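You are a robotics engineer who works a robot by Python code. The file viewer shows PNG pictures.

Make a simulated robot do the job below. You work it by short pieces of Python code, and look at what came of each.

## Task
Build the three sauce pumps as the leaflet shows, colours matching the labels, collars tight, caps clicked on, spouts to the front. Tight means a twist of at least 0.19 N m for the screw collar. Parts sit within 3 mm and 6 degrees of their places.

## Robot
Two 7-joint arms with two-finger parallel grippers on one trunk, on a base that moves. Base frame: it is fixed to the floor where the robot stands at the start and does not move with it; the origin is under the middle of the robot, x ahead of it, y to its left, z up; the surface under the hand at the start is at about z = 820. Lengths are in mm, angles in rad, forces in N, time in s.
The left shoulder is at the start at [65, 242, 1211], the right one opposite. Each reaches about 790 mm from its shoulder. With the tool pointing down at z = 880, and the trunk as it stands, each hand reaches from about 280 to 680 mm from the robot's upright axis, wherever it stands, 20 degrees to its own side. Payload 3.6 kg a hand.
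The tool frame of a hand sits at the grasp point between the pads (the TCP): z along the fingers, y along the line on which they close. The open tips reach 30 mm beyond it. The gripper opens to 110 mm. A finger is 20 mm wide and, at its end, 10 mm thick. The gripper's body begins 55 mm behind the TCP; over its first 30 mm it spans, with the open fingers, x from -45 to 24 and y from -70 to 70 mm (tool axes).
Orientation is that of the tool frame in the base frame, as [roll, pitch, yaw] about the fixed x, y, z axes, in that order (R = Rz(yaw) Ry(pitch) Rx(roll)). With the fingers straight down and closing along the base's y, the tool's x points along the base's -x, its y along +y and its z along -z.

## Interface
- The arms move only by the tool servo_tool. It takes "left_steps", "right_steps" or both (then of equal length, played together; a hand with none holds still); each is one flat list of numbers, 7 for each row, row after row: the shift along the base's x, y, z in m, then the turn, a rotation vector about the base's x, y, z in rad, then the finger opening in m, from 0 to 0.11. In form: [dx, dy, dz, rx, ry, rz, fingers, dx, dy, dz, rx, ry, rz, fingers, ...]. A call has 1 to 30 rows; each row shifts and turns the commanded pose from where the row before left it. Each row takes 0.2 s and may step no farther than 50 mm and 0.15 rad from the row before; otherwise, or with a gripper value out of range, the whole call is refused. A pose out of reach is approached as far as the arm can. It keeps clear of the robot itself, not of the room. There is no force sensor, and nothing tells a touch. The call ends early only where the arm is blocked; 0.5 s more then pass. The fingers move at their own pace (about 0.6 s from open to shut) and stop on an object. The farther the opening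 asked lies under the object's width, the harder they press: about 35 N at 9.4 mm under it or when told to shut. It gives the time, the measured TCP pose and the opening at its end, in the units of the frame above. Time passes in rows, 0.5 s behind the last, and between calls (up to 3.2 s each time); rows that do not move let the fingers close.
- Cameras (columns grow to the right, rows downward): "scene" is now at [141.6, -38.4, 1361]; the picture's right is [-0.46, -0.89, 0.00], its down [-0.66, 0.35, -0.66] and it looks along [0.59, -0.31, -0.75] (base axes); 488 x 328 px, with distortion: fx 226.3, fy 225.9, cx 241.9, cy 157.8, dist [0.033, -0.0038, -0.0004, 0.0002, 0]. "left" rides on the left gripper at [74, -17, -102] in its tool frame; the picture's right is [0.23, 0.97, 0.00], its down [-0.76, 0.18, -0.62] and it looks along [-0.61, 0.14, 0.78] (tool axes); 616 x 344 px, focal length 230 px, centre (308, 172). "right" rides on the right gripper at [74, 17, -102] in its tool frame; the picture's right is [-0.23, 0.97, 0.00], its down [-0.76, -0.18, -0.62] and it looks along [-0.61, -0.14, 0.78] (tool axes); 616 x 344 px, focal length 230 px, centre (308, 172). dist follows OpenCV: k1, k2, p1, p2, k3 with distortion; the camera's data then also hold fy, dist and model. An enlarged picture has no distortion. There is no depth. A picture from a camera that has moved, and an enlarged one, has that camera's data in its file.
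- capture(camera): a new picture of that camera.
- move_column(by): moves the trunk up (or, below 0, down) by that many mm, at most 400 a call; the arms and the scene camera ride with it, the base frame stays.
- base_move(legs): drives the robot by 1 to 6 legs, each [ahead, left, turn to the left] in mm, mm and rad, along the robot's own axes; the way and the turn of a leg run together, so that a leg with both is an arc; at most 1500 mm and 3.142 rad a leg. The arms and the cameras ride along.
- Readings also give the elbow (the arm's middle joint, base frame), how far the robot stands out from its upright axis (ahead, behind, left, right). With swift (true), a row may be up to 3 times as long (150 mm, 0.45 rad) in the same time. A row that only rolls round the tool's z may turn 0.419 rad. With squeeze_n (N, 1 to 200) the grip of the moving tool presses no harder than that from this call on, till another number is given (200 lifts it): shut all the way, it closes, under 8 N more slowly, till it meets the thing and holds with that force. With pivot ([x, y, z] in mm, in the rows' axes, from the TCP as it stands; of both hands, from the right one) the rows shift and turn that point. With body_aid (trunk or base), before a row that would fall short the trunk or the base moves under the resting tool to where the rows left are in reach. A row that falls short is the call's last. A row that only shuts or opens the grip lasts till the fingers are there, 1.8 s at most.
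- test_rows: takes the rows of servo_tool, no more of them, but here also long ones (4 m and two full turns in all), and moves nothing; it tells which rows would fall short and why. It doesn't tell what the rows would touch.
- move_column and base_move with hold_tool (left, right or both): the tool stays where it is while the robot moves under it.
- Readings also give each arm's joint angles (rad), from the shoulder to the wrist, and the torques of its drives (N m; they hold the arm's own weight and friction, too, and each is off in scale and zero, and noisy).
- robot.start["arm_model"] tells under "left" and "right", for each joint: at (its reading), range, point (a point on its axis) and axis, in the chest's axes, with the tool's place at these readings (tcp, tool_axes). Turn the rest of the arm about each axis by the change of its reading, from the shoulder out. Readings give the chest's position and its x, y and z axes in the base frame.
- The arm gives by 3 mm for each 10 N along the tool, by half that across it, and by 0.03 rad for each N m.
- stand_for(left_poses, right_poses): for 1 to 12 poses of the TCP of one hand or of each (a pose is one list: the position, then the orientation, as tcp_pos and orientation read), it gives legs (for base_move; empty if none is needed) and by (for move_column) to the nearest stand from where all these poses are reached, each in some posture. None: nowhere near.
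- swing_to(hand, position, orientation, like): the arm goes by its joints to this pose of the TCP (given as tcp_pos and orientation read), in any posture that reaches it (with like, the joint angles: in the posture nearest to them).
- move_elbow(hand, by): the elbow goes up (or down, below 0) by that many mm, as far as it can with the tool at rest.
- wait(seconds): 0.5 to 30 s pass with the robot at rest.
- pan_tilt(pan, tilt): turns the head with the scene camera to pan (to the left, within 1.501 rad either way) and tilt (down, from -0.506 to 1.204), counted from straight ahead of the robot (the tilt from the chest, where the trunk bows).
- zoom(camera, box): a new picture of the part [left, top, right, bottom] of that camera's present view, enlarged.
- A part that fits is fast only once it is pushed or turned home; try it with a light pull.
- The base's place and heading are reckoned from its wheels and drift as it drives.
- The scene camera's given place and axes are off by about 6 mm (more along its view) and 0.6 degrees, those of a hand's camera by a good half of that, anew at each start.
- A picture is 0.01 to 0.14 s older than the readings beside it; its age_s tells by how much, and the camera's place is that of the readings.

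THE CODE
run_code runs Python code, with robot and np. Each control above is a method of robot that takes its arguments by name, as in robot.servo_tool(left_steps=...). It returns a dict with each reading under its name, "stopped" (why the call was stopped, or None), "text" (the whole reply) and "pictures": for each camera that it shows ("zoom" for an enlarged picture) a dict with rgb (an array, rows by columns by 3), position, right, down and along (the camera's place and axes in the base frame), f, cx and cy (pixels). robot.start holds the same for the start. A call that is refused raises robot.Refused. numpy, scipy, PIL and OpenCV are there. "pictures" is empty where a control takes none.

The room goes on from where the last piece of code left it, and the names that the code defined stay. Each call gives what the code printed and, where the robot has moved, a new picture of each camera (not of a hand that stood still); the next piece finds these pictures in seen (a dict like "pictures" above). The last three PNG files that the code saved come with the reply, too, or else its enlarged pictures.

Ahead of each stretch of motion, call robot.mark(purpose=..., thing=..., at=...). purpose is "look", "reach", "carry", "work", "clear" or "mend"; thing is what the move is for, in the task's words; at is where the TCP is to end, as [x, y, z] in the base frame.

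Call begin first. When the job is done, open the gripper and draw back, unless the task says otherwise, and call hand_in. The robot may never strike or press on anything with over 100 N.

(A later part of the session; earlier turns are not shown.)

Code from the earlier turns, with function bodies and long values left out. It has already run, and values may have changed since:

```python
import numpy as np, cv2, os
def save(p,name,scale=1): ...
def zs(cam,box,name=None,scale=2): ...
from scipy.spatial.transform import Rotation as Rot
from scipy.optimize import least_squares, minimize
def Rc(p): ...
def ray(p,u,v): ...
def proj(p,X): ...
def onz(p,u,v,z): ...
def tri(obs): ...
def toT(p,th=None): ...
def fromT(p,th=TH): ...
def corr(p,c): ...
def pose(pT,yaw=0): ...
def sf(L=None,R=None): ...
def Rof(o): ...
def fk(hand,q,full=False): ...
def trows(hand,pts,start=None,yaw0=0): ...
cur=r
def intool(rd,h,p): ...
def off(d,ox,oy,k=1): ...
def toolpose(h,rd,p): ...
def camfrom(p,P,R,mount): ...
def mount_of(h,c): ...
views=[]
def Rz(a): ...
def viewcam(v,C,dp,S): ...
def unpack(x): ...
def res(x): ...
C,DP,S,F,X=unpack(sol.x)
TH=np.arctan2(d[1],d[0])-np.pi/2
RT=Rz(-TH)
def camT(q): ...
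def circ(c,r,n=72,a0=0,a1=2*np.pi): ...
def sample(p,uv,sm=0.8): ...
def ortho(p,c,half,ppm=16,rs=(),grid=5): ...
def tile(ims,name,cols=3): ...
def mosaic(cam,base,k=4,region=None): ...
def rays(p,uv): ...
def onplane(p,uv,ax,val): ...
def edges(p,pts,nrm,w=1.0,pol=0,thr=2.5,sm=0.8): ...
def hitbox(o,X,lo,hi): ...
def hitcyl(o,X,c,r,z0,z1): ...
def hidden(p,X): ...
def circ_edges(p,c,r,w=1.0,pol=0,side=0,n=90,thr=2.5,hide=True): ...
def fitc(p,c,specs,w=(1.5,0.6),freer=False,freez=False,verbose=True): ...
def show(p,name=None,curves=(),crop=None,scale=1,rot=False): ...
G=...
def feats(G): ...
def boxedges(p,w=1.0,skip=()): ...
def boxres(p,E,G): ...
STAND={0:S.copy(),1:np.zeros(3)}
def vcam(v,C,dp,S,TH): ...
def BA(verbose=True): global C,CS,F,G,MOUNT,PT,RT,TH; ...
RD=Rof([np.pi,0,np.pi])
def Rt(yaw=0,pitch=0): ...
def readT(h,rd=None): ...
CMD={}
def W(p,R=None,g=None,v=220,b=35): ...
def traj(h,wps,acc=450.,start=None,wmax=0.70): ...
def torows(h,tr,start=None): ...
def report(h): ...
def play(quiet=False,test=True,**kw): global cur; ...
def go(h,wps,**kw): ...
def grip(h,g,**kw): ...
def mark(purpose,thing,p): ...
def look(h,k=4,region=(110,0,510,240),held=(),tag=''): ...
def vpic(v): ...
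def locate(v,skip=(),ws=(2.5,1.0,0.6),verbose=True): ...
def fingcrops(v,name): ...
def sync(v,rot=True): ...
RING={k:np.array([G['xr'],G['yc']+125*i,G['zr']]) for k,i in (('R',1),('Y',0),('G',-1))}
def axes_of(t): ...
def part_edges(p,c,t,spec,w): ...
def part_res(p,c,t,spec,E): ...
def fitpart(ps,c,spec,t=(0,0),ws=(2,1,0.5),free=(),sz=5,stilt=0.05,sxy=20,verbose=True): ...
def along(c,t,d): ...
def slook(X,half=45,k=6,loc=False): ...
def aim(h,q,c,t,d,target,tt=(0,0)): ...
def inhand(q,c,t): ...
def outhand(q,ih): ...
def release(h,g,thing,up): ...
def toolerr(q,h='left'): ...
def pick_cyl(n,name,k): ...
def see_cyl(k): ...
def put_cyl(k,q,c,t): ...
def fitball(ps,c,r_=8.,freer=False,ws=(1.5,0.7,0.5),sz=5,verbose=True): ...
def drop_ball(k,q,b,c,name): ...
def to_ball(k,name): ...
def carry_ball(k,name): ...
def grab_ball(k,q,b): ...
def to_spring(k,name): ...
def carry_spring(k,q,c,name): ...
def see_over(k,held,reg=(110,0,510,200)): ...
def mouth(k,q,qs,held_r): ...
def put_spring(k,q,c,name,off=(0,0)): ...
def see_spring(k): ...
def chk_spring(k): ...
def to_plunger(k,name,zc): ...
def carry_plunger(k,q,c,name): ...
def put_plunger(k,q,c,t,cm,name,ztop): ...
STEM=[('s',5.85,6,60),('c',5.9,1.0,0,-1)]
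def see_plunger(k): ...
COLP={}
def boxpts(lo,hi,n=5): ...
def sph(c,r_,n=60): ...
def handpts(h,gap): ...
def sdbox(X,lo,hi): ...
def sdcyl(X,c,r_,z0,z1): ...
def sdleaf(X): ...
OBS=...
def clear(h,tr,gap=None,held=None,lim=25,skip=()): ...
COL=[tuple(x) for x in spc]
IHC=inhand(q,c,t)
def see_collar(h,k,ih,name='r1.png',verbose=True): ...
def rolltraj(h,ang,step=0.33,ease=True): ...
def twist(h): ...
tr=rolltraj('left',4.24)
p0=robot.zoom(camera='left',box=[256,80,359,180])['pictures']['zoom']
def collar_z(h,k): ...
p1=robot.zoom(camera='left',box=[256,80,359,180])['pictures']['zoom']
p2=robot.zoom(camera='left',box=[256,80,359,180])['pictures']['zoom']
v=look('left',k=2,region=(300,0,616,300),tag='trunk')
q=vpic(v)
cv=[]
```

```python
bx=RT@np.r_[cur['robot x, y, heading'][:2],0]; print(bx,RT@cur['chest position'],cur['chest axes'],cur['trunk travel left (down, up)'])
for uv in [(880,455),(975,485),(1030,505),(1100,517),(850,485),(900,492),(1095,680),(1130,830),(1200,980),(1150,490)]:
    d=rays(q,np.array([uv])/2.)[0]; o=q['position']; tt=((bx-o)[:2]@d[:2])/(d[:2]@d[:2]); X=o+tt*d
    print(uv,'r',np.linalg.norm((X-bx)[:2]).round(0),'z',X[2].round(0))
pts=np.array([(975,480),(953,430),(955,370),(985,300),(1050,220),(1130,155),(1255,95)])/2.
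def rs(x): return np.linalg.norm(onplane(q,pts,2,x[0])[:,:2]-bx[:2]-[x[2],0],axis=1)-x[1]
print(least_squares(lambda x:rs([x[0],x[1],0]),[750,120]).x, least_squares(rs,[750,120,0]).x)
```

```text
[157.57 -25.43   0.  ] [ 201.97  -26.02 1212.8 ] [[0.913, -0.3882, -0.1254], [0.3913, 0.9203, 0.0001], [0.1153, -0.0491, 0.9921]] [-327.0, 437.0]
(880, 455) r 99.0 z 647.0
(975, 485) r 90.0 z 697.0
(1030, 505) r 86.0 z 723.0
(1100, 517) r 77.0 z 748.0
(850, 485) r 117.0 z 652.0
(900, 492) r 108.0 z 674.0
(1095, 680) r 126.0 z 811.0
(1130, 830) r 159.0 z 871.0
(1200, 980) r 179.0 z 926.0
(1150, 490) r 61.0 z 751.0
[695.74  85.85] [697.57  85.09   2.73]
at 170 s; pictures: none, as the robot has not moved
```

```python
def regrip(h,ang,dz=0,sq=18,dxy=(0,0)):
    P,R,g=CMD[h]; tr=[[P.copy(),R,0.068]]
    P2=P+[dxy[0],dxy[1],dz]; CM=list(CMD[h]); CMD[h]=[P2,R,0.068]
    if dz or any(dxy): tr.append([P2.copy(),R,0.068])
    tr+=rolltraj(h,-ang,0.40); CMD[h]=CM
    play(**{h:tr},quiet=True); grip(h,0.0,squeeze_n=sq)
def hz(h): return robot.zoom(camera=h,box=[256,80,359,180])['pictures']['zoom']['rgb']
regrip('left',5.2,dz=2.0,dxy=(0,0.6))
Z=[hz('left')]; twist('left')
play(left=rolltraj('left',1.2,0.3)); twist('left'); Z.append(hz('left'))
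tile(Z,'r2.png')
```

```text
left t=175.4 at [654.   -19.57 998.3 ] err [ 0.45  1.85 -1.86] rot [ 2. -1.  1.] gap 52.7 q [ 1.88  0.14 -1.9   1.42  2.26 -1.55  2.04] tq [16.53  1.6   7.3  -1.78  0.57 -0.01  0.21]
  lag 0.001 rad tq7 0.21 q7 2.04 z 998.3 dz -1.9 gap 52.7
left t=176.8 at [653.85 -19.97 997.8 ] err [ 0.3   1.45 -2.36] rot [ 3. -4.  3.] gap 52.7 q [ 1.72  0.17 -1.69  1.42  2.16 -1.77  0.96] tq [17.41  1.09  8.4  -1.32  0.74 -0.25  0.12]
  lag 0.003 rad tq7 0.12 q7 0.96 z 997.8 dz -2.4 gap 52.7
at 177 s; pictures: scene, left, r2.png
```

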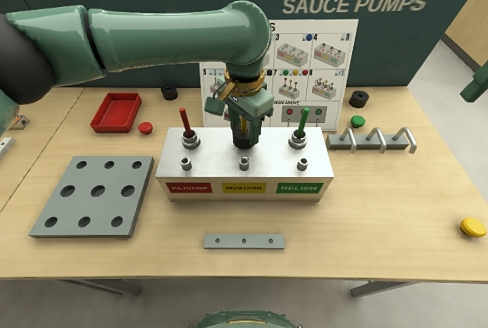

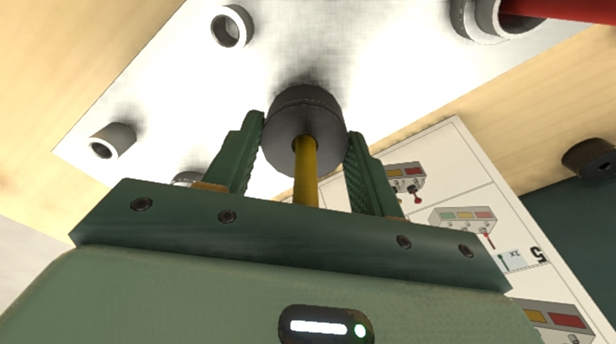

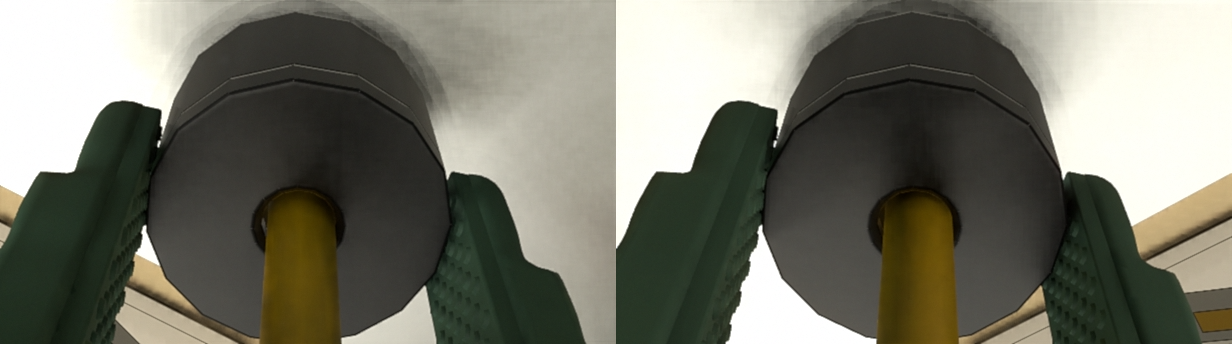

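```python
def screw(h,ang,step=0.3,dzr=0.55,**kw):
    tr=rolltraj(h,ang,step); R0=CMD[h][1]; a=0
    prev=R0
    for row in tr:
        a+=(prev.inv()*row[1]).as_rotvec()[2]; prev=row[1]; row[0]=row[0]-[0,0,dzr*a]
    play(**{h:tr},quiet=True,**kw); twist(h)
tr=rolltraj('left',0.8,0.3)
for i,row in enumerate(tr): row[0]=row[0]-[0,0,0.15*(i+1)]
try: print(robot.test_rows(left_steps=sum(torows('left',tr),[]))['text'])
except Exception as e: print('refused',e)
TOT=5.94+1.2
for i in range(4):
    try: screw('left',0.8)
    except robot.Refused as e:
        print('refused',e); screw('left',0.8,swift=True)
    TOT+=0.8; Z.append(hz('left')); print(TOT)
    if cur['left_joint torques'][6]<-0.05: break
tile(Z,'r2.png',2)
```

```text
every row is in reach
  lag 0.002 rad tq7 0.13 q7 0.222 z 997.5 dz -2.2 gap 52.7
7.94
  lag -0.009 rad tq7 0.14 q7 -0.529 z 997.2 dz -2.1 gap 52.7
8.74
  lag -0.005 rad tq7 0.16 q7 -1.25 z 997.3 dz -1.5 gap 52.7
9.540000000000001
  lag -0.004 rad tq7 0.08 q7 -1.981 z 997.0 dz -1.4 gap 52.7
10.340000000000002
at 181 s; pictures: scene, left, r2.png
```

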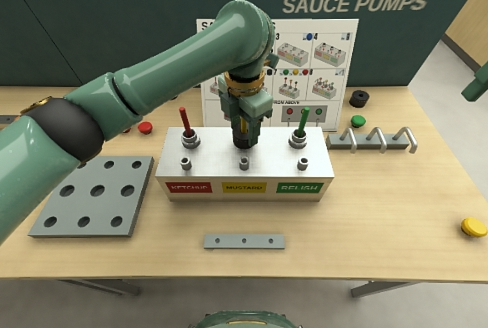

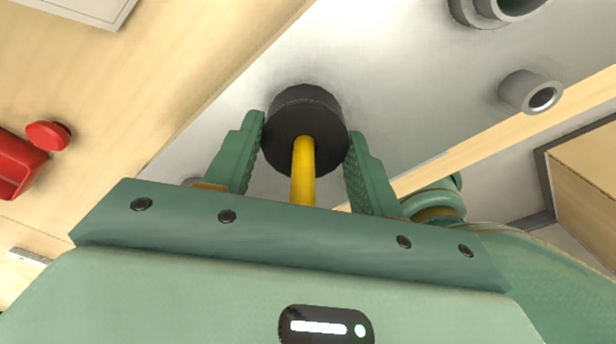

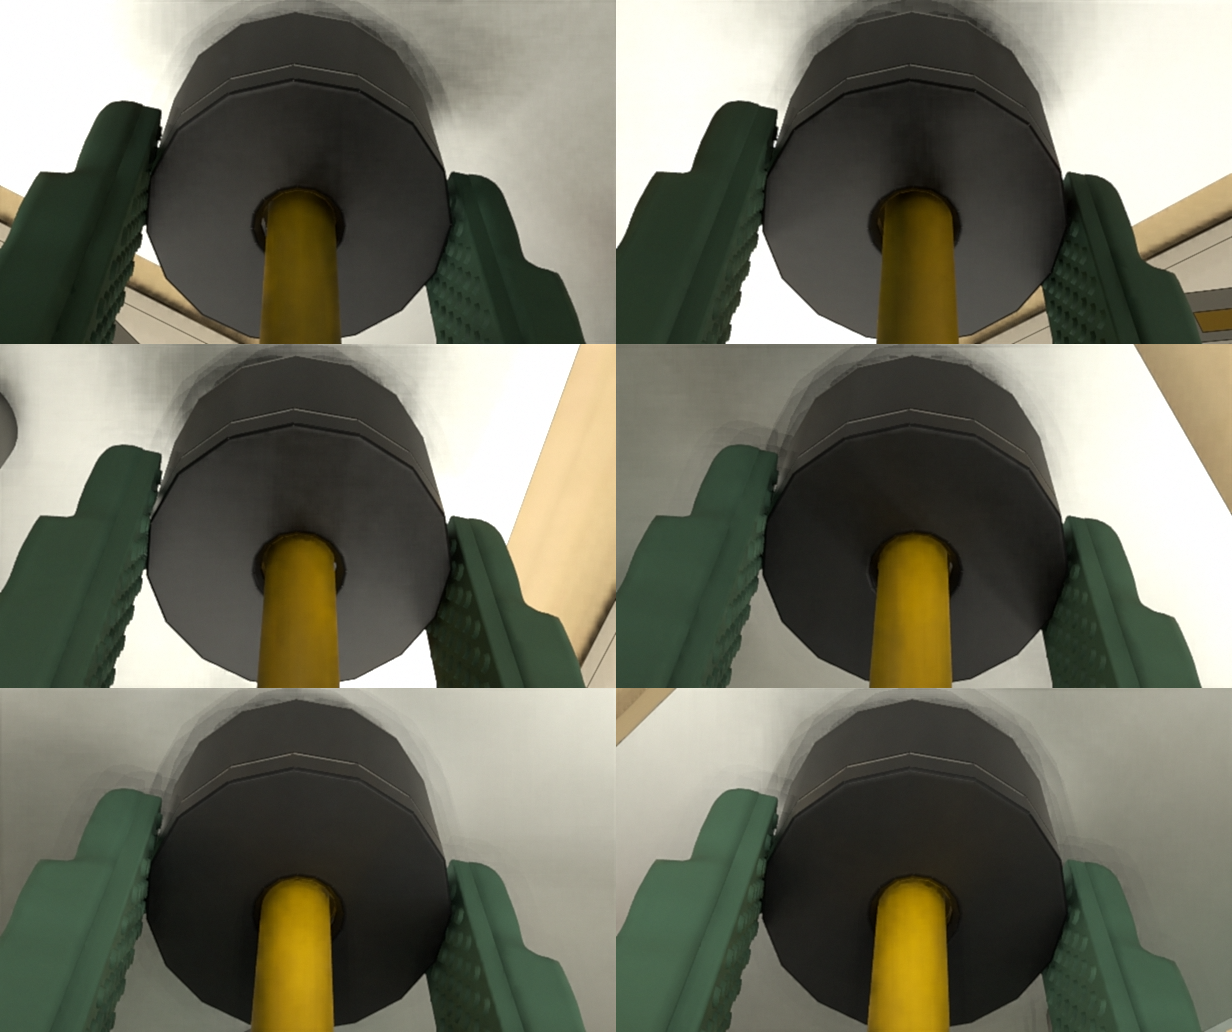

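```python
def collar_now(h,k,tag=''):
    v=look(h,k=3,region=(0,0,616,200),held=[(28,14,52)],tag='collar z'); v['occ']=[(RING[j],22,955,975) for j in RING]+[(RING[j],7,955,1047) for j in RING]
    q=locate(v,skip=['ri','ro']); q['held']=[]; q['occ']=[]
    vs=slook(RING[k]*[1,0.6,1]+[-15,0,30],(100,60)); vs['occ']=[(RING[j],28,943,1000) for j in RING]+[(RING[j],7,955,1047) for j in RING]; qs=locate(vs,skip=['ri','ro'],verbose=False); qs['occ']=[]; qs['dots']=[]; qs['tool']=q['tool']
    c,t,_=fitpart([q,qs],q['tool'][0]-[0,0,15],COL,stilt=0.02,sz=3); print(' in hand',inhand(q,c,t))
    u=proj(qs,c-[0,0,18])[0]; show(qs,'r1.png',crop=(u[0]-170,u[1]-200,u[0]+170,u[1]+170),scale=2.2); show(q,'r2.png',scale=0.9)
    return q,c,t
q,c,t=collar_now('left','Y')
```

```text
located: dp [0.58 0.37 0.12] [-0.27 -0.45 -0.86] n 75 med 0.15 tool [653.16 -20.17 997.03]
  part top [653.46 -20.46 982.55] tilt [-4.1  4.7] free [] n [[51, 44, 22, 31], [11, 0, 23, 15]] med [0.58, 0.28] sd [0.05 0.04 0.11 2.36 2.45]
 in hand (array([ 0.47, -0.07, 14.48]), array([-0.  , -0.01, -1.  ]))
at 181 s; pictures: r1.png, r2.png
```

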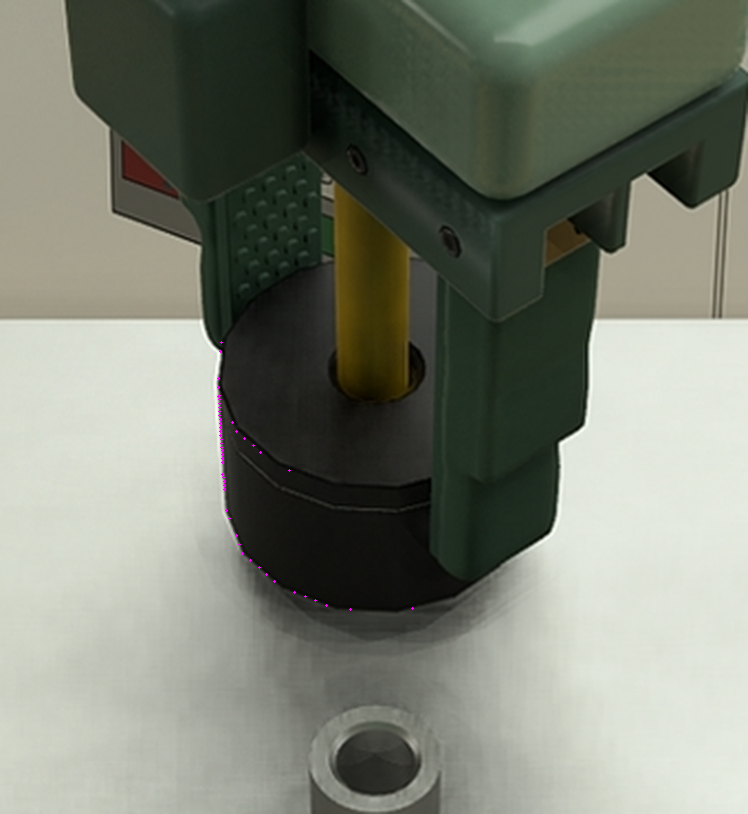

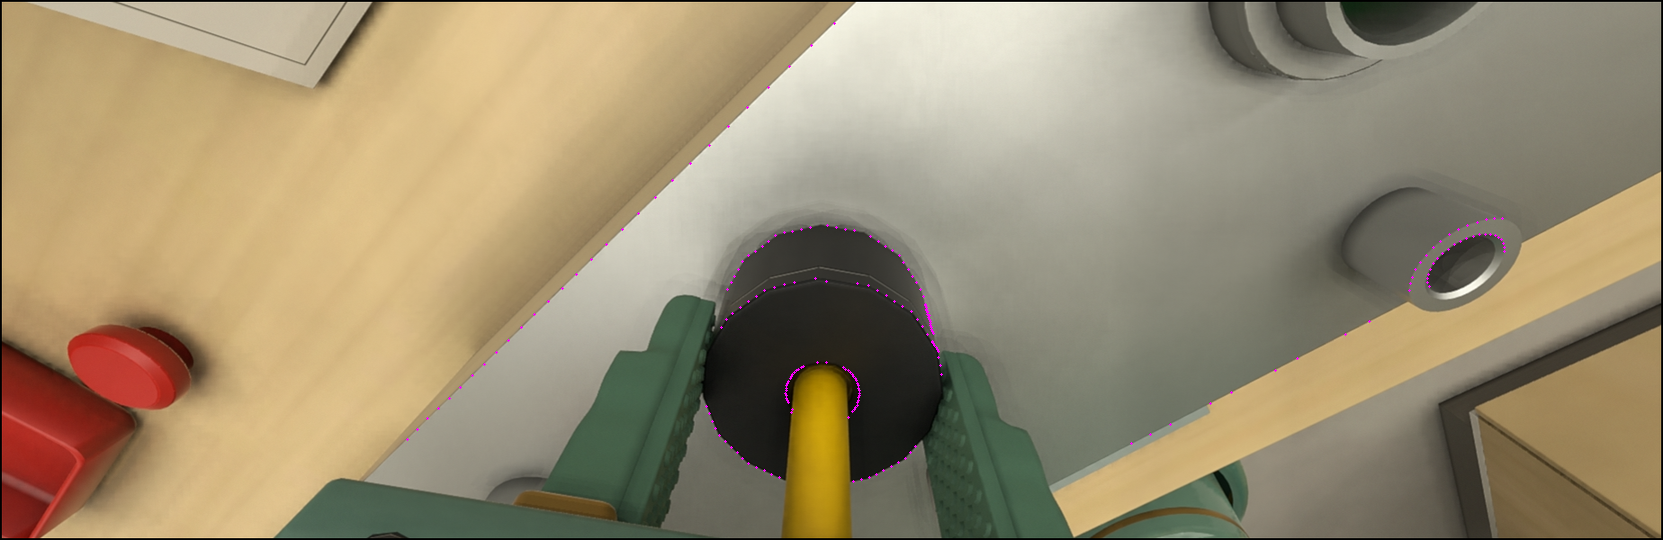

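```python
report('left')
screw('left',0.9); TOT+=0.9; report('left')
if cur['left_joint torques'][6]>-0.05:
    regrip('left',5.6,dz=2.0); twist('left'); Z=[hz('left')]
    for i in range(3):
        screw('left',1.0,dzr=0.8); TOT+=1.0; Z.append(hz('left')); print(TOT); report('left')
        if cur['left_joint torques'][6]<-0.05: break
    tile(Z,'r2.png',2)
```

```text
left t=181.3 at [652.66 -21.02 997.  ] err [-0.89  0.4  -1.4 ] rot [ 2. -2. -4.] gap 52.7 q [ 1.36  0.12 -1.18  1.42  2.06 -2.36 -1.98] tq [16.63 -1.17  6.82  1.32  0.38  0.    0.08]
  lag -0.005 rad tq7 0.11 q7 -2.763 z 996.8 dz -1.1 gap 52.7
left t=182.4 at [653.56 -20.31 996.8 ] err [ 0.01  1.11 -1.11] rot [ 5. -8. -5.] gap 52.7 q [ 1.25  0.06 -1.01  1.43  2.07 -2.6  -2.76] tq [15.13 -1.9   5.76  1.82  0.82  0.04  0.11]
left t=187.6 at [653.82 -20.41 999.3 ] err [ 0.27  1.01 -0.61] rot [-3. -2.  2.] gap 53.4 q [ 1.92  0.12 -1.96  1.43  2.29 -1.5   2.31] tq [15.43  2.23  6.02 -2.03  0.32 -0.18  0.16]
  lag 0.002 rad tq7 0.16 q7 2.309 z 999.3 dz -0.6 gap 53.4
  lag -0.001 rad tq7 0.07 q7 1.415 z 998.9 dz -0.2 gap 53.4
12.240000000000002
left t=189.0 at [653.66 -20.05 998.9 ] err [ 0.11  1.37 -0.21] rot [ 2. -3. -1.] gap 53.4 q [ 1.79  0.16 -1.77  1.43  2.2  -1.68  1.42] tq [14.89  1.05  6.39 -1.92  0.32 -0.22  0.07]
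  lag -0.002 rad tq7 0.22 q7 0.497 z 998.3 dz -0.0 gap 53.4
13.240000000000002
left t=190.4 at [654.12 -20.61 998.3 ] err [ 0.57  0.81 -0.01] rot [-1. -5. -2.] gap 53.4 q [ 1.67  0.18 -1.6   1.43  2.14 -1.86  0.5 ] tq [15.87  0.35  6.29 -0.95  0.25 -0.04  0.22]
  lag 0.000 rad tq7 0.1 q7 -0.422 z 997.9 dz 0.4 gap 53.4
14.240000000000002
left t=191.8 at [654.52 -20.77 997.9 ] err [0.96 0.65 0.39] rot [-2. -4.  0.] gap 53.4 q [ 1.55  0.17 -1.44  1.43  2.09 -2.03 -0.42] tq [13.91 -0.77  5.86 -0.13  0.86 -0.08  0.1 ]
at 192 s; pictures: scene, left, r2.png
```

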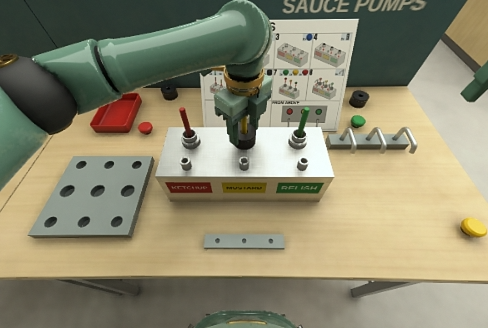

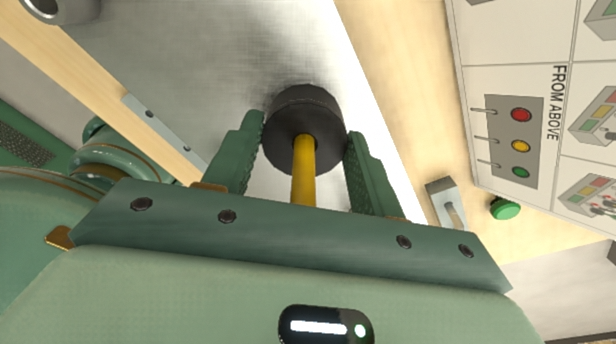

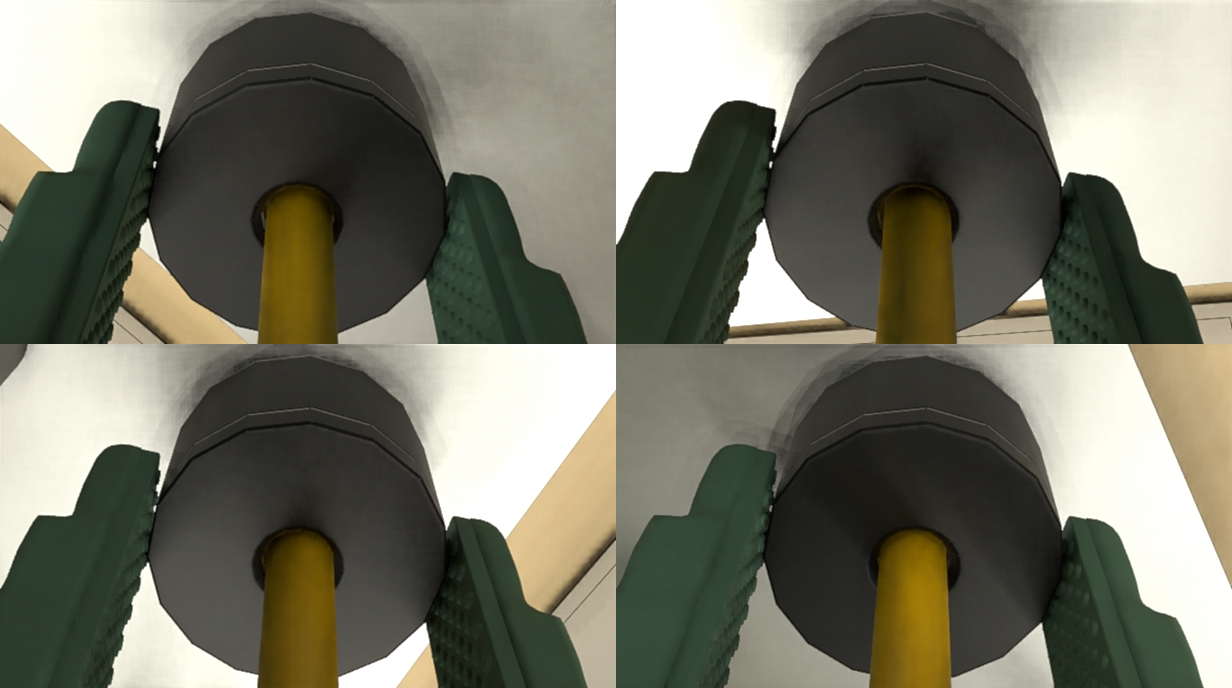

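```python
Z=[]
def isTight(h):
    t7=cur[h+'_joint torques'][6]; return (0.14-t7 if h=='left' else t7-T7R)>0.2
for i in range(3):
    screw('left',0.87,dzr=0.45); TOT+=0.87; Z.append(hz('left')); print(TOT)
    if isTight('left'): break
report('left')
q,c,t=collar_now('left','Y')
tile(Z,'r2.png',2)
```

```text
lag -0.003 rad tq7 0.09 q7 -1.232 z 997.7 dz 0.6 gap 53.4
15.110000000000001
  lag -0.002 rad tq7 0.08 q7 -2.012 z 997.3 dz 0.6 gap 53.4
15.98
  lag -0.002 rad tq7 0.11 q7 -2.775 z 997.2 dz 0.9 gap 53.4
16.85
left t=195.1 at [653.07 -22.47 997.2 ] err [-0.48 -1.06  0.87] rot [ 3. -6. -2.] gap 53.4 q [ 1.25  0.06 -1.02  1.42  2.07 -2.59 -2.77] tq [13.29  0.02  4.32  0.97  0.22 -0.32  0.11]
  located: dp [0.05 0.87 0.2 ] [ 0.02 -1.11  0.04] n 70 med 0.57 tool [653.25 -21.09 997.5 ]
  part top [653.47 -20.91 980.46] tilt [-7.65  5.62] free [] n [[52, 41, 26, 33], [16, 0, 20, 7]] med [0.76, 0.25] sd [0.03 0.07 0.13 2.74 2.61]
 in hand (array([-0.17, -0.16, 17.04]), array([-0.01, -0.  , -1.  ]))
at 195 s; pictures: scene, left, r1.png, r2.png
```

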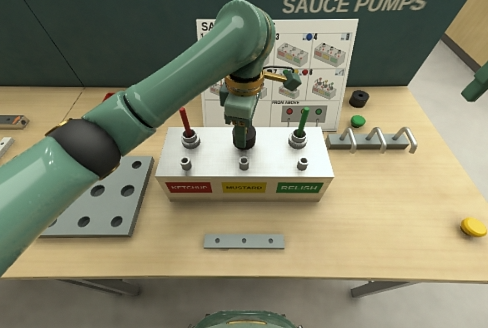

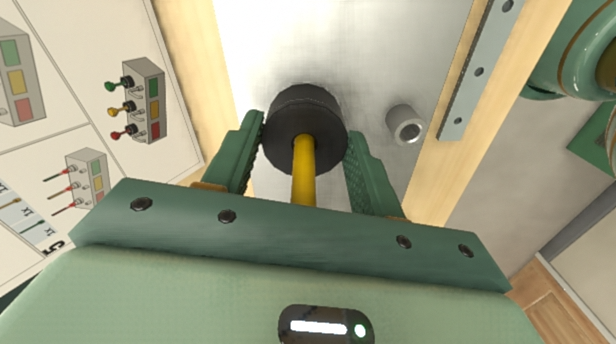

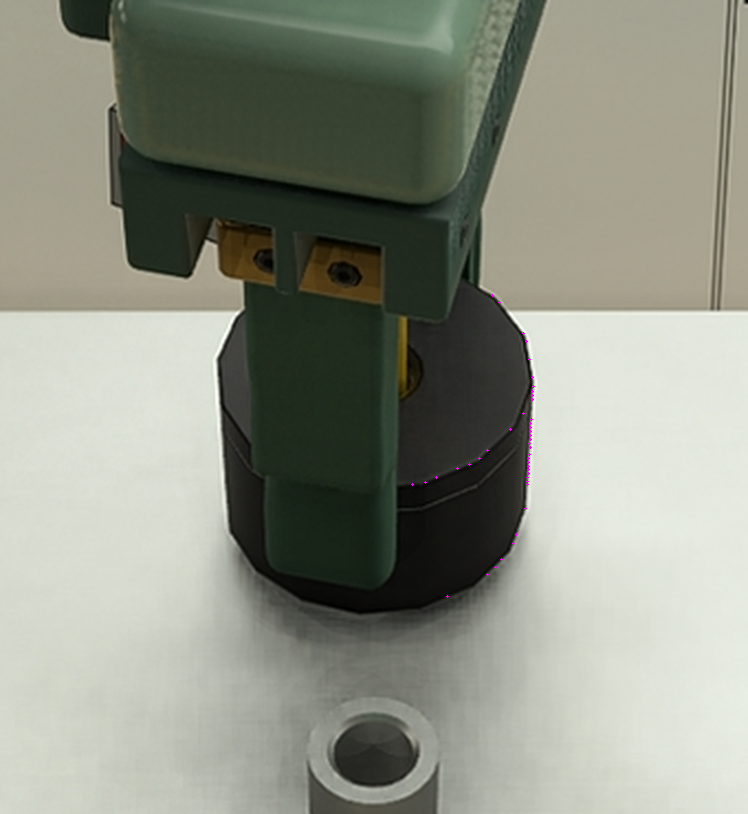

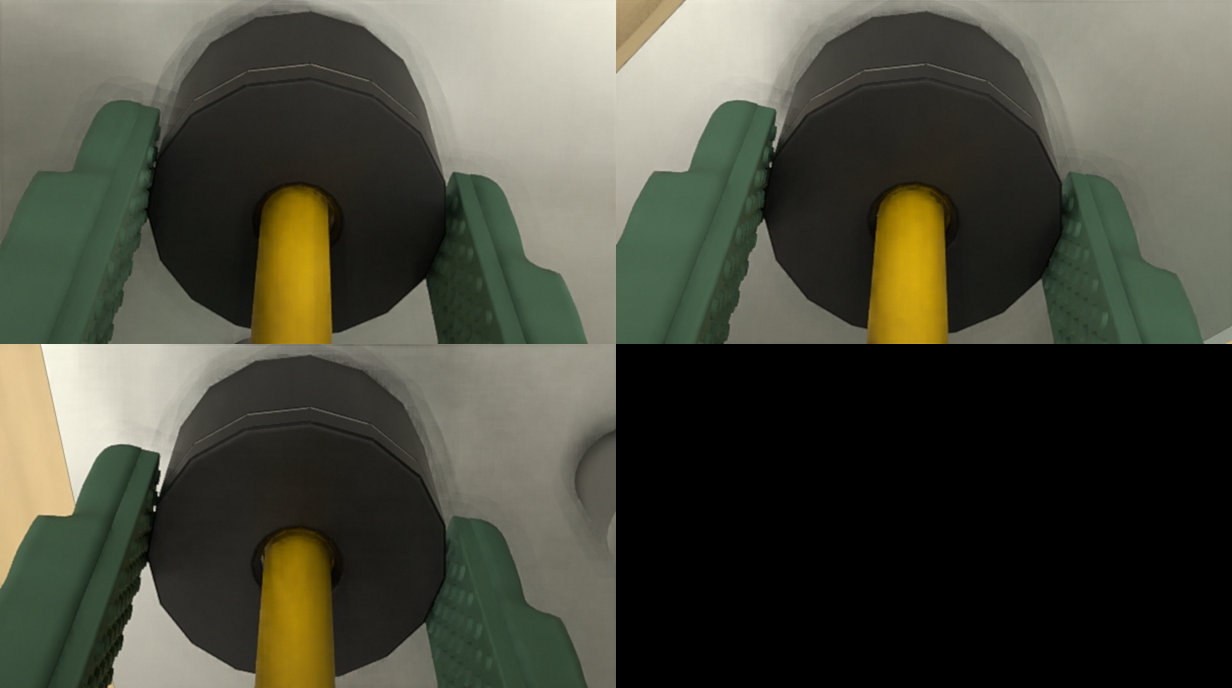

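```python
regrip('left',5.6,dz=1.0); twist('left'); Z=[hz('left')]
for i in range(6):
    screw('left',1.0,dzr=0.45); TOT+=1.0; Z.append(hz('left')); print(TOT)
    if isTight('left'): break
report('left'); tile(Z,'r2.png',2)
```

```text
left t=200.3 at [653.21 -21.54 997.4 ] err [-0.34 -0.12  0.07] rot [ 0. -3. -6.] gap 52.6 q [ 1.92  0.12 -1.97  1.43  2.29 -1.49  2.29] tq [16.96  3.33  6.19 -2.56 -0.08 -0.38  0.21]
  lag -0.006 rad tq7 0.21 q7 2.29 z 997.4 dz 0.1 gap 52.6
  lag -0.004 rad tq7 0.11 q7 1.395 z 997.0 dz 0.1 gap 52.6
17.85
  lag -0.006 rad tq7 0.26 q7 0.476 z 995.7 dz -0.7 gap 51.7
18.85
  lag 0.004 rad tq7 -0.18 q7 -0.44 z 995.6 dz -0.4 gap 53.3
19.85
left t=204.8 at [653.35 -20.83 995.6 ] err [-0.2   0.59 -0.38] rot [-6.  1.  4.] gap 53.3 q [ 1.55  0.17 -1.45  1.42  2.1  -2.01 -0.44] tq [14.73  1.27  6.34 -0.14  0.24 -0.52 -0.18]
at 205 s; pictures: scene, left, r2.png
```

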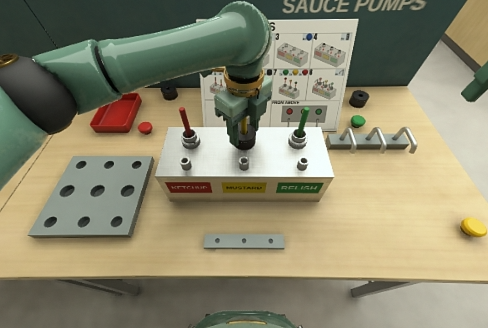

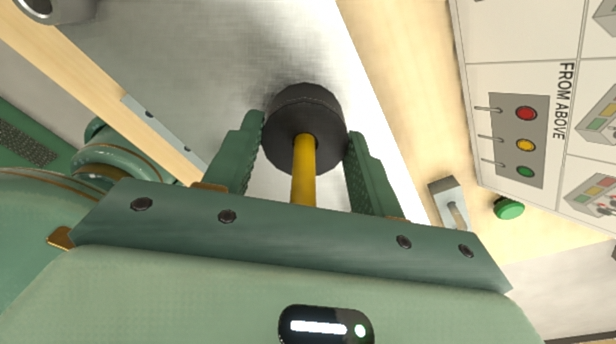

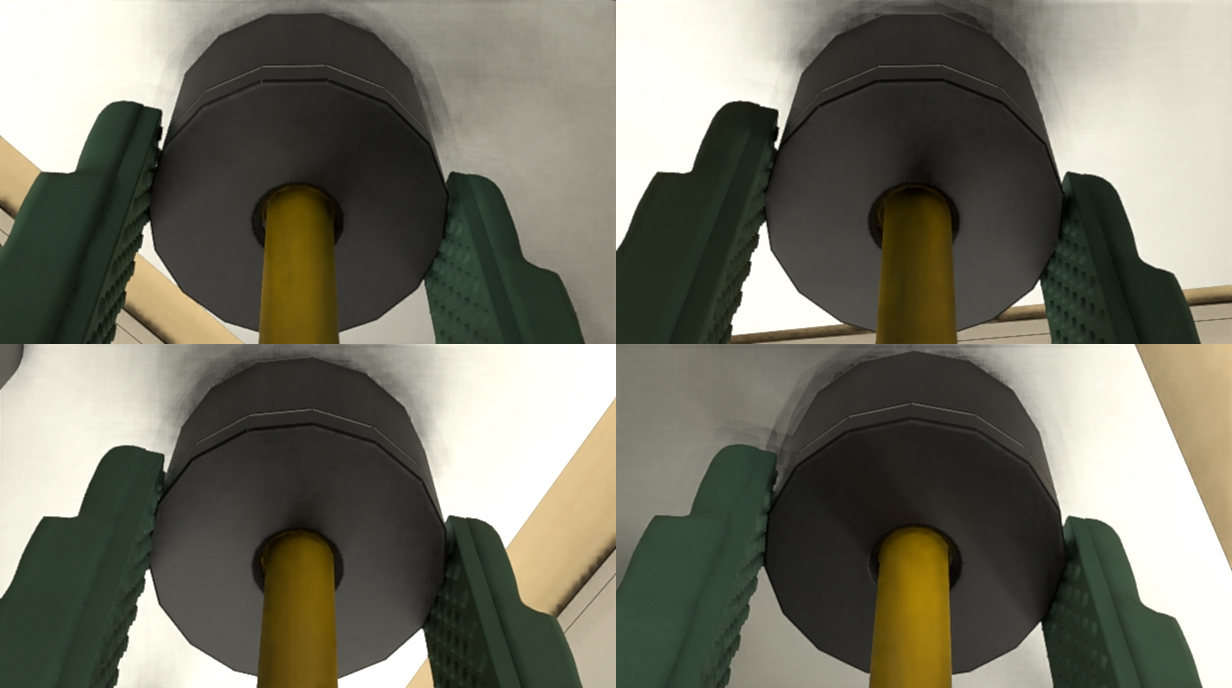

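```python
tq=[]
for i in range(2): cur=robot.wait(seconds=0.5); tq.append(cur['left_joint torques'][6])
print(tq)
def tiltgrip(c,az,th,flip):
    R=Rt(az+np.pi,-th) if flip else Rt(az,th); d=R.apply([0,0,1]); return np.r_[c[:2],843.5]-18*d,R,d
def tst(h,poses,shift=(0,0,0)):
    tr=[[np.array(p)-shift,R,0.076] for p,R in poses]; return robot.test_rows(**{h+'_steps':sum(torows(h,tr),[])})['text']
P0,R0,_=CMD['left']; print((R0*RD.inv()).as_rotvec())
for th in (0.62,0.68,0.74,0.80):
    g,R,d=tiltgrip(COLP['colL'],0.04,th,False)
    print('L',th,g,tst('left',[(P0+[85,0,100],R0),((845,250,1100),Rt(0,th/2)),(g-60*d+[0,0,20],R),(g,R),(g+[-10,0,40],R)],(85,0,0))); clear('left',[[g,R,0.076]],lim=35)
for th in (0.45,0.52,0.6,0.68):
    g,R,d=tiltgrip(COLP['colR'],-0.22,th,True)
    print('R',th,g,tst('right',[((750,-400,1130),Rt(1.5,0)),(g-60*d+[0,0,20],R),(g,R),(g+[-10,0,40],R)],(85,0,0))); clear('right',[[g,R,0.076]],lim=35)
```

```text
[-0.13, -0.14]
[-0.01  0.   -2.35]
L 0.62 [972.44 249.49 858.15] every row is in reach
  clearance 1 rows {('fing', 'wall'): (26.1, 0), ('fing', 'table'): (6.9, 0), ('fing', 'tray'): (21.5, 0), ('body', 'tray'): (31.9, 0)}
L 0.68 [971.58 249.45 857.5 ] every row is in reach
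  clearance 1 rows {('fing', 'wall'): (25.8, 0), ('fing', 'table'): (6.9, 0), ('fing', 'tray'): (20.7, 0), ('body', 'tray'): (28.3, 0)}
L 0.74 [970.76 249.42 856.79] every row is in reach
  clearance 1 rows {('fing', 'wall'): (25.7, 0), ('fing', 'table'): (6.9, 0), ('fing', 'tray'): (20.1, 0), ('body', 'tray'): (24.5, 0), ('cam', 'table'): (31.4, 0)}
L 0.8 [969.98 249.39 856.04] every row is in reach
  clearance 1 rows {('fing', 'wall'): (25.6, 0), ('fing', 'table'): (7.0, 0), ('fing', 'tray'): (19.7, 0), ('body', 'tray'): (20.7, 0), ('cam', 'table'): (22.4, 0)}
R 0.45 [ 929.38 -411.65  859.71] every row is in reach
  clearance 1 rows {('fing', 'leaf'): (34.7, 0), ('fing', 'table'): (7.3, 0), ('body', 'leaf'): (8.7, 0)}
R 0.52 [ 928.29 -411.41  859.12] every row is in reach
  clearance 1 rows {('fing', 'leaf'): (33.6, 0), ('fing', 'table'): (7.1, 0), ('body', 'leaf'): (7.6, 0)}
R 0.6 [ 927.1  -411.14  858.36] every row is in reach
  clearance 1 rows {('fing', 'leaf'): (32.6, 0), ('fing', 'table'): (6.9, 0), ('body', 'leaf'): (6.4, 0)}
R 0.68 [ 925.97 -410.89  857.5 ] every row is in reach
  clearance 1 rows {('fing', 'leaf'): (31.7, 0), ('fing', 'table'): (6.9, 0), ('body', 'leaf'): (5.4, 0), ('body', 'spouts'): (28.8, 0)}
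at 206 s; pictures: scene
```

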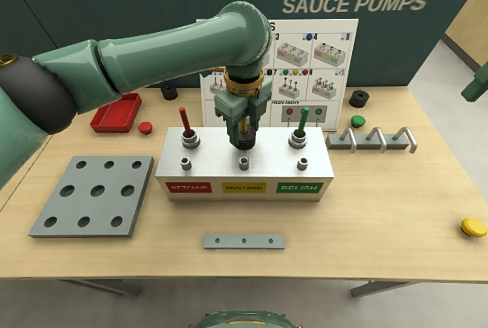

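```python
OBS['colY']=lambda X:sdcyl(X,RING['Y'],27,943,980)
mark('clear','mustard collar',CMD['left'][0]+[0,0,100]); grip('left',0.076,quiet=True)
P=CMD['left'][0].copy(); gL,RL,dL=tiltgrip(COLP['colL'],0.04,0.66,False)
wps=[W([P[0],P[1],1104],Rt(-2.0),b=25),W([750,245,1085],Rt(-0.3,0.25))]
tr=traj('left',wps,wmax=0.72); clear('left',tr,skip=('colY',))
mark('reach','far-left collar',gL)
play(left=tr)
old=dict(cur)
cur=robot.base_move(legs=[[85.,0.,0.]]); print(cur['text'])
```

```text
clearance 17 rows {('fing', 'stemY'): (16.6, 0), ('body', 'stemY'): (13.4, 0), ('fing', 'stemR'): (13.3, 9)}
left t=210.4 at [ 748.24  245.7  1084.  ] err [-1.76  0.7  -1.  ] rot [ 1. -0. -2.] gap 76.0 q [ 1.86  0.78 -1.64  1.46  2.09 -1.68  0.89] tq [16.55  1.07  7.49 -1.88 -0.06 -0.19  0.2 ]
time_s: 212.1
left_tcp_pos: [860.8, -101.7, 1084.9]
left_orientation: [3.14, 0.252, 2.435]
left_finger_gap: 76.0
left_joint angles: [1.859, 0.782, -1.637, 1.461, 2.096, -1.677, 0.887]
left_joint torques: [15.87, 0.92, 7.23, -1.83, -0.23, -0.02, 0.21]
left_elbow: [665.2, 172.7, 1250.1]
right_tcp_pos: [450.1, -634.1, 1157.8]
right_orientation: [-3.141, 0.0, 2.741]
right_finger_gap: 109.9
right_joint angles: [1.897, 1.227, -1.368, 1.852, 2.735, -2.496, 1.646]
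right_joint torques: [9.82, -1.58, 6.61, -0.52, -0.05, 0.15, -0.1]
right_elbow: [184.6, -676.3, 1239.7]
trunk travel left (down, up): [-326.0, 437.0]
robot x, y, heading: [212.8, -118.3, -0.404]
stands out: [623.0, 279.0, 509.0, 594.0]
chest position: [254.5, -134.7, 1213.4]
chest axes: [[0.913, -0.3885, -0.1243], [0.3916, 0.9202, 0.0], [0.1144, -0.0487, 0.9922]]
head pan, tilt: [-0.002, 0.932]
at 212 s; pictures: scene, right, left
```

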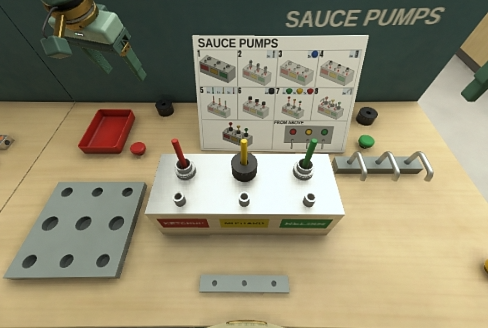

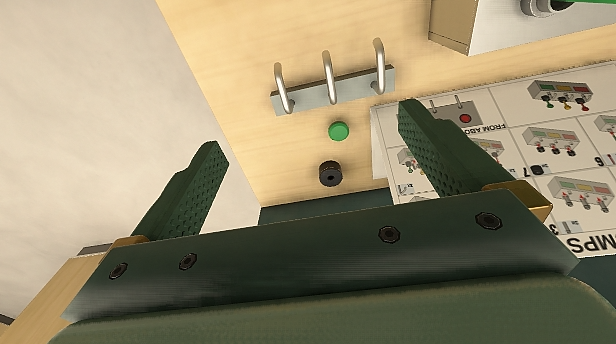

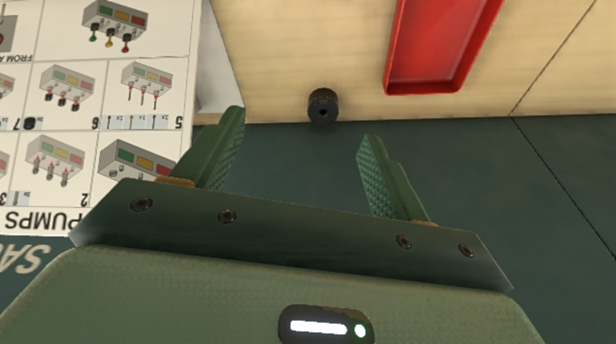

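```python
STAND[2]=np.zeros(3); NOWSTAND=2
TT=np.zeros(3)
def slook(X,half=45,k=6):
    b=robot.capture(camera='scene')['pictures']['scene']
    u,v_=proj(b,RT.T@(np.array(X,float)-TT))[0]
    hx,hy=(half,half) if np.isscalar(half) else half
    m=mosaic('scene',b,k,(int(max(u-hx,0)),int(max(v_-hy,0)),int(min(u+hx,488)),int(min(v_+hy,328))))
    return dict(cam='scene',pic=m,obs={},stand=NOWSTAND,pose=None,dp=np.zeros(6),E={})
def readT(h,rd=None):
    rd=rd or cur; return RT@np.array(rd[h+'_tcp_pos'])+TT,Rot.from_matrix(RT)*Rof(rd[h+'_orientation'])
def mark(purpose,thing,p): robot.mark(purpose=purpose,thing=thing,at=[round(float(x),1) for x in RT.T@(np.array(p,float)-TT)])
vs=slook([620,-21,940],(115,60)); vs['occ']=[(RING[j],28,943,985) for j in RING]+[(RING[j],7,955,1047) for j in RING]
vs['dp']=np.array([0.,0.,0,0,0,0])
for w in (4,2,1,0.6):
    qs=vpic(vs); vs['E']=boxedges(qs,w,('ri0','ro0','ri','ro'))
    def rs(x):
        e=boxres(vcam(vs,C,x[3:],x[:3],TH),vs['E'],G); k=max(0.8,w); e=np.sign(e)*np.sqrt(np.log1p((e/k)**2))*k/1.2
        return np.r_[e,x[3:6]/0.3,x[6:]/0.0004]
    so=least_squares(rs,np.r_[STAND[2],vs['dp']],x_scale=[1,1,.002,1,1,1,.002,.002,.002]); STAND[2]=so.x[:3]; vs['dp']=so.x[3:]
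print(STAND[2]*[1,1,1000],vs['dp']*[1,1,1,1e3,1e3,1e3],np.median(np.abs(boxres(vpic(vs),vs['E'],G))),len(so.fun))
RT0=RT.copy(); RT=Rz(-TH)@Rz(STAND[2][2]); TT=Rz(-TH)@np.r_[STAND[2][:2],0]
for h in ('left','right'):
    Po=RT0@np.array(old[h+'_tcp_pos']); Ro=Rot.from_matrix(RT0)*Rof(old[h+'_orientation']); Pn,Rn=readT(h)
    print(h,Pn-Po,(Rn*Ro.inv()).as_rotvec()*1000)
    CMD[h][0]=CMD[h][0]+(Pn-Po)*[1,1,0]
qs=vpic(vs); qs['dots']=list(vs['E'].values()); show(qs,'r1.png'); views.append(vs); vs['tag']='stand2'
```

```text
[ 0.55 -0.7   0.51] [ 0.    0.13  0.17 -0.04  0.02 -0.01] 0.0764872778546926 447
left [83.93 -0.96  0.9 ] [-0.6  -1.91  0.51]
right [83.28  1.25  0.6 ] [-0.    0.    0.51]
at 212 s; pictures: r1.png
```

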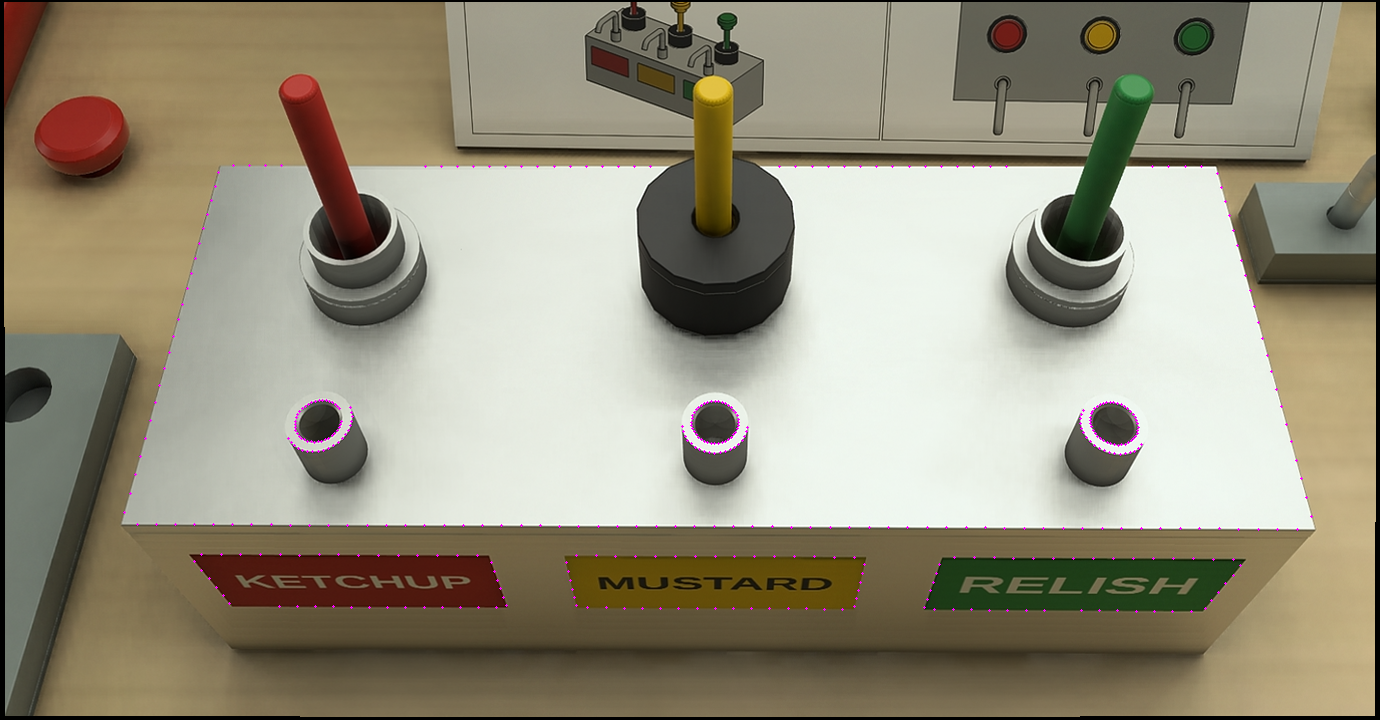

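```python
pre=gL-45*dL+[0,0,8]
wps=[W(gL-100*dL+[0,0,30],RL,b=30),W(pre)]
tr=traj('left',wps); clear('left',tr,lim=35)
mark('reach','far-left collar',gL)
play(left=tr)
v=look('left',region=(154,20,462,170),tag='pre collar'); q=vpic(v); print(toolerr(q))
COL=[('c',26.7,0,0,0),('c',8.3,0,0,0),('s',26.6,4,28),('c',26.7,32.5,0,1)]
c,t,_=fitpart([q],np.r_[COLP['colL'][:2],853.4],COL,stilt=0.002,sz=0.7,ws=(3,2,1,0.6)); show(q,'r1.png')
```

```text
clearance 8 rows {('fing', 'tray'): (31.4, 7)}
left t=214.1 at [942.84 250.22 902.  ] err [-1.45  1.86  0.73] rot [-1.  4. -4.] gap 76.0 q [ 1.44  0.56 -1.66  1.08  1.22 -0.88  1.08] tq [17.09  2.72  6.18 -0.85 -0.4   0.1   0.21]
(array([-1.27,  2.01,  0.41]), array([-0.,  0., -0.]))
  part top [980.92 248.49 853.46] tilt [-1.47 -1.95] free [] n [[57, 35, 44, 36]] med [0.45] sd [0.16 0.04 0.1  1.53 1.51]
at 214 s; pictures: scene, left, r1.png
```

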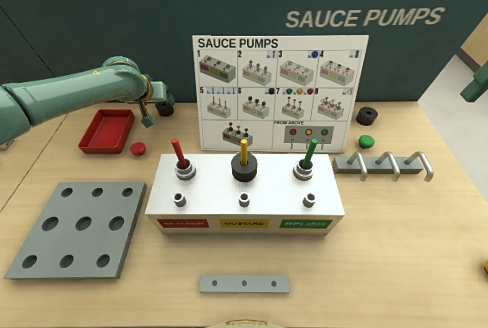

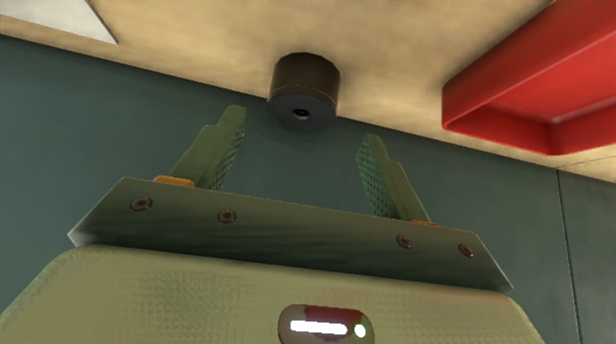

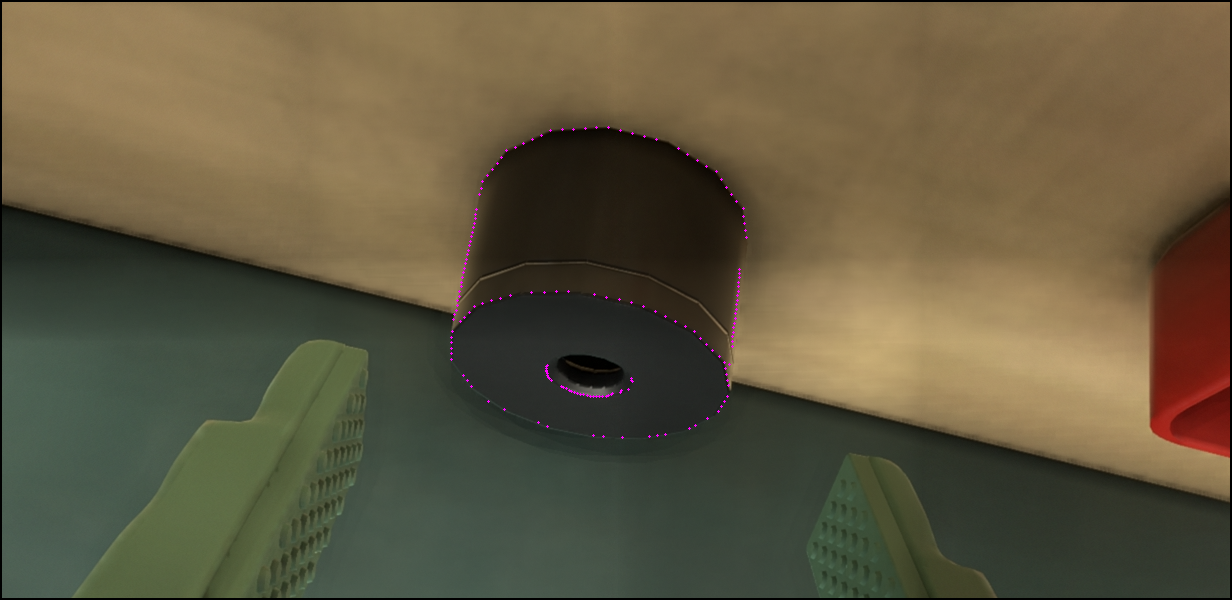

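```python
gt,_,_=tiltgrip(c,0.04,0.66,False); g=CMD['left'][0]+(gt-q['tool'][0]); print(g)
go('left',[W(g,v=70)],quiet=True); grip('left',0.0,squeeze_n=200); assert 49<cur['left_finger_gap']<55
ihp=RL.inv().apply(c-gt); ax=RL.inv().apply([0,0,1]); print(ihp,ax)
Rp=Rt(-1.1,0.66); T=np.array([654.1,104.35,1046.3]); Pp=T+[0,0,32.5+14]-Rp.apply(ihp)
HC=np.array([ihp+RL.inv().apply(x) for x in np.r_[circ([0,0,0],27,16),circ([0,0,-32.5],27,16),[[0,0,-32.5]]]])
wps=[W(g+[-12,0,45],b=25),W([760,215,1108],Rt(-0.6,0.66),b=60),W(Pp+[8,8,10],Rp,b=8),W(Pp)]
tr=traj('left',wps); clear('left',tr,gap=53,held=HC,skip=('table',))
mark('carry','second collar onto the ketchup pump',Pp-[0,0,107])
play(left=tr)
def see2(h,k,region=(60,0,560,200),held=()):
    v=look(h,region=region,held=held,tag='over '+k); v['occ']=[(RING[j],28,943,985) for j in RING]+[(RING[j],7,955,1047) for j in RING]; q=locate(v,skip=['ri','ro']); q['held']=[]; q['occ']=[]
    vs=slook(RING[k]*[1,0.6,1]+[-15,0,55],(110,85)); vs['occ']=v['occ']; qs=locate(vs,skip=['ri','ro']); qs['occ']=[]; qs['tool']=q['tool']
    print('  tool err',toolerr(q,h)[0],toolerr(q,h)[1]*1000); return v,q,qs
v,q,qs=see2('left','R')
c,t,_=fitpart([q,qs],q['tool'][0]+q['tool'][1]@ihp,COL,stilt=0.03,sz=2,ws=(3,2,1,0.6))
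cs,ts,_=fitpart([q,qs],T,STEM,sz=0.5,ws=(1.5,1,0.5)); print(along(c,t,5)-cs)
show(q,'r1.png',scale=0.85); show(qs,'r2.png')
```

```text
[971.16 246.05 857.31]
left t=217.3 at [970.79 250.22 855.1 ] err [-0.37  4.17 -2.21] rot [ 0.  7. -2.] gap 52.1 q [ 1.35  0.37 -1.62  0.67  1.31 -0.73  0.79] tq [18.96  1.83  4.39 -1.07 -0.22  0.12  0.12]
[-6.11 -0.   10.13] [-0.61  0.   -0.79]
  clearance 14 rows {('held', 'wall'): (19.1, 0), ('held', 'stemR'): (13.3, 13)}
left t=220.6 at [ 648.55  117.43 1097.3 ] err [-0.54  3.24  0.24] rot [-1. -1. -4.] gap 52.1 q [ 1.79  1.1  -1.54  2.33  1.9  -1.14  0.46] tq [10.14  0.67  6.49 -1.85 -0.19  0.35  0.21]
  located: dp [ 0.8   0.02 -0.16] [ 1.35 -0.65  0.14] n 145 med 0.13 tool [ 649.47  116.93 1097.43]
  located: dp [-0.    0.33  0.21] [-0.39  0.05 -0.33] n 309 med 0.09 tool 
  tool err [0.38 2.75 0.38] [ 0.32 -1.17 -2.62]
  part top [ 653.94  108.02 1094.62] tilt [-0.8   0.35] free [] n [[53, 79, 28, 22], [30, 57, 23, 8]] med [0.49, 0.23] sd [0.05 0.06 0.03 1.48 1.63]
  part top [ 654.25  104.47 1046.3 ] tilt [-2.45 -1.23] free [] n [[48, 0], [35, 0]] med [0.18, 0.23] sd [0.21 0.31 0.5  7.42 5.16]
[-0.32  3.54 43.33]
at 221 s; pictures: scene, left, r1.png, r2.png
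```

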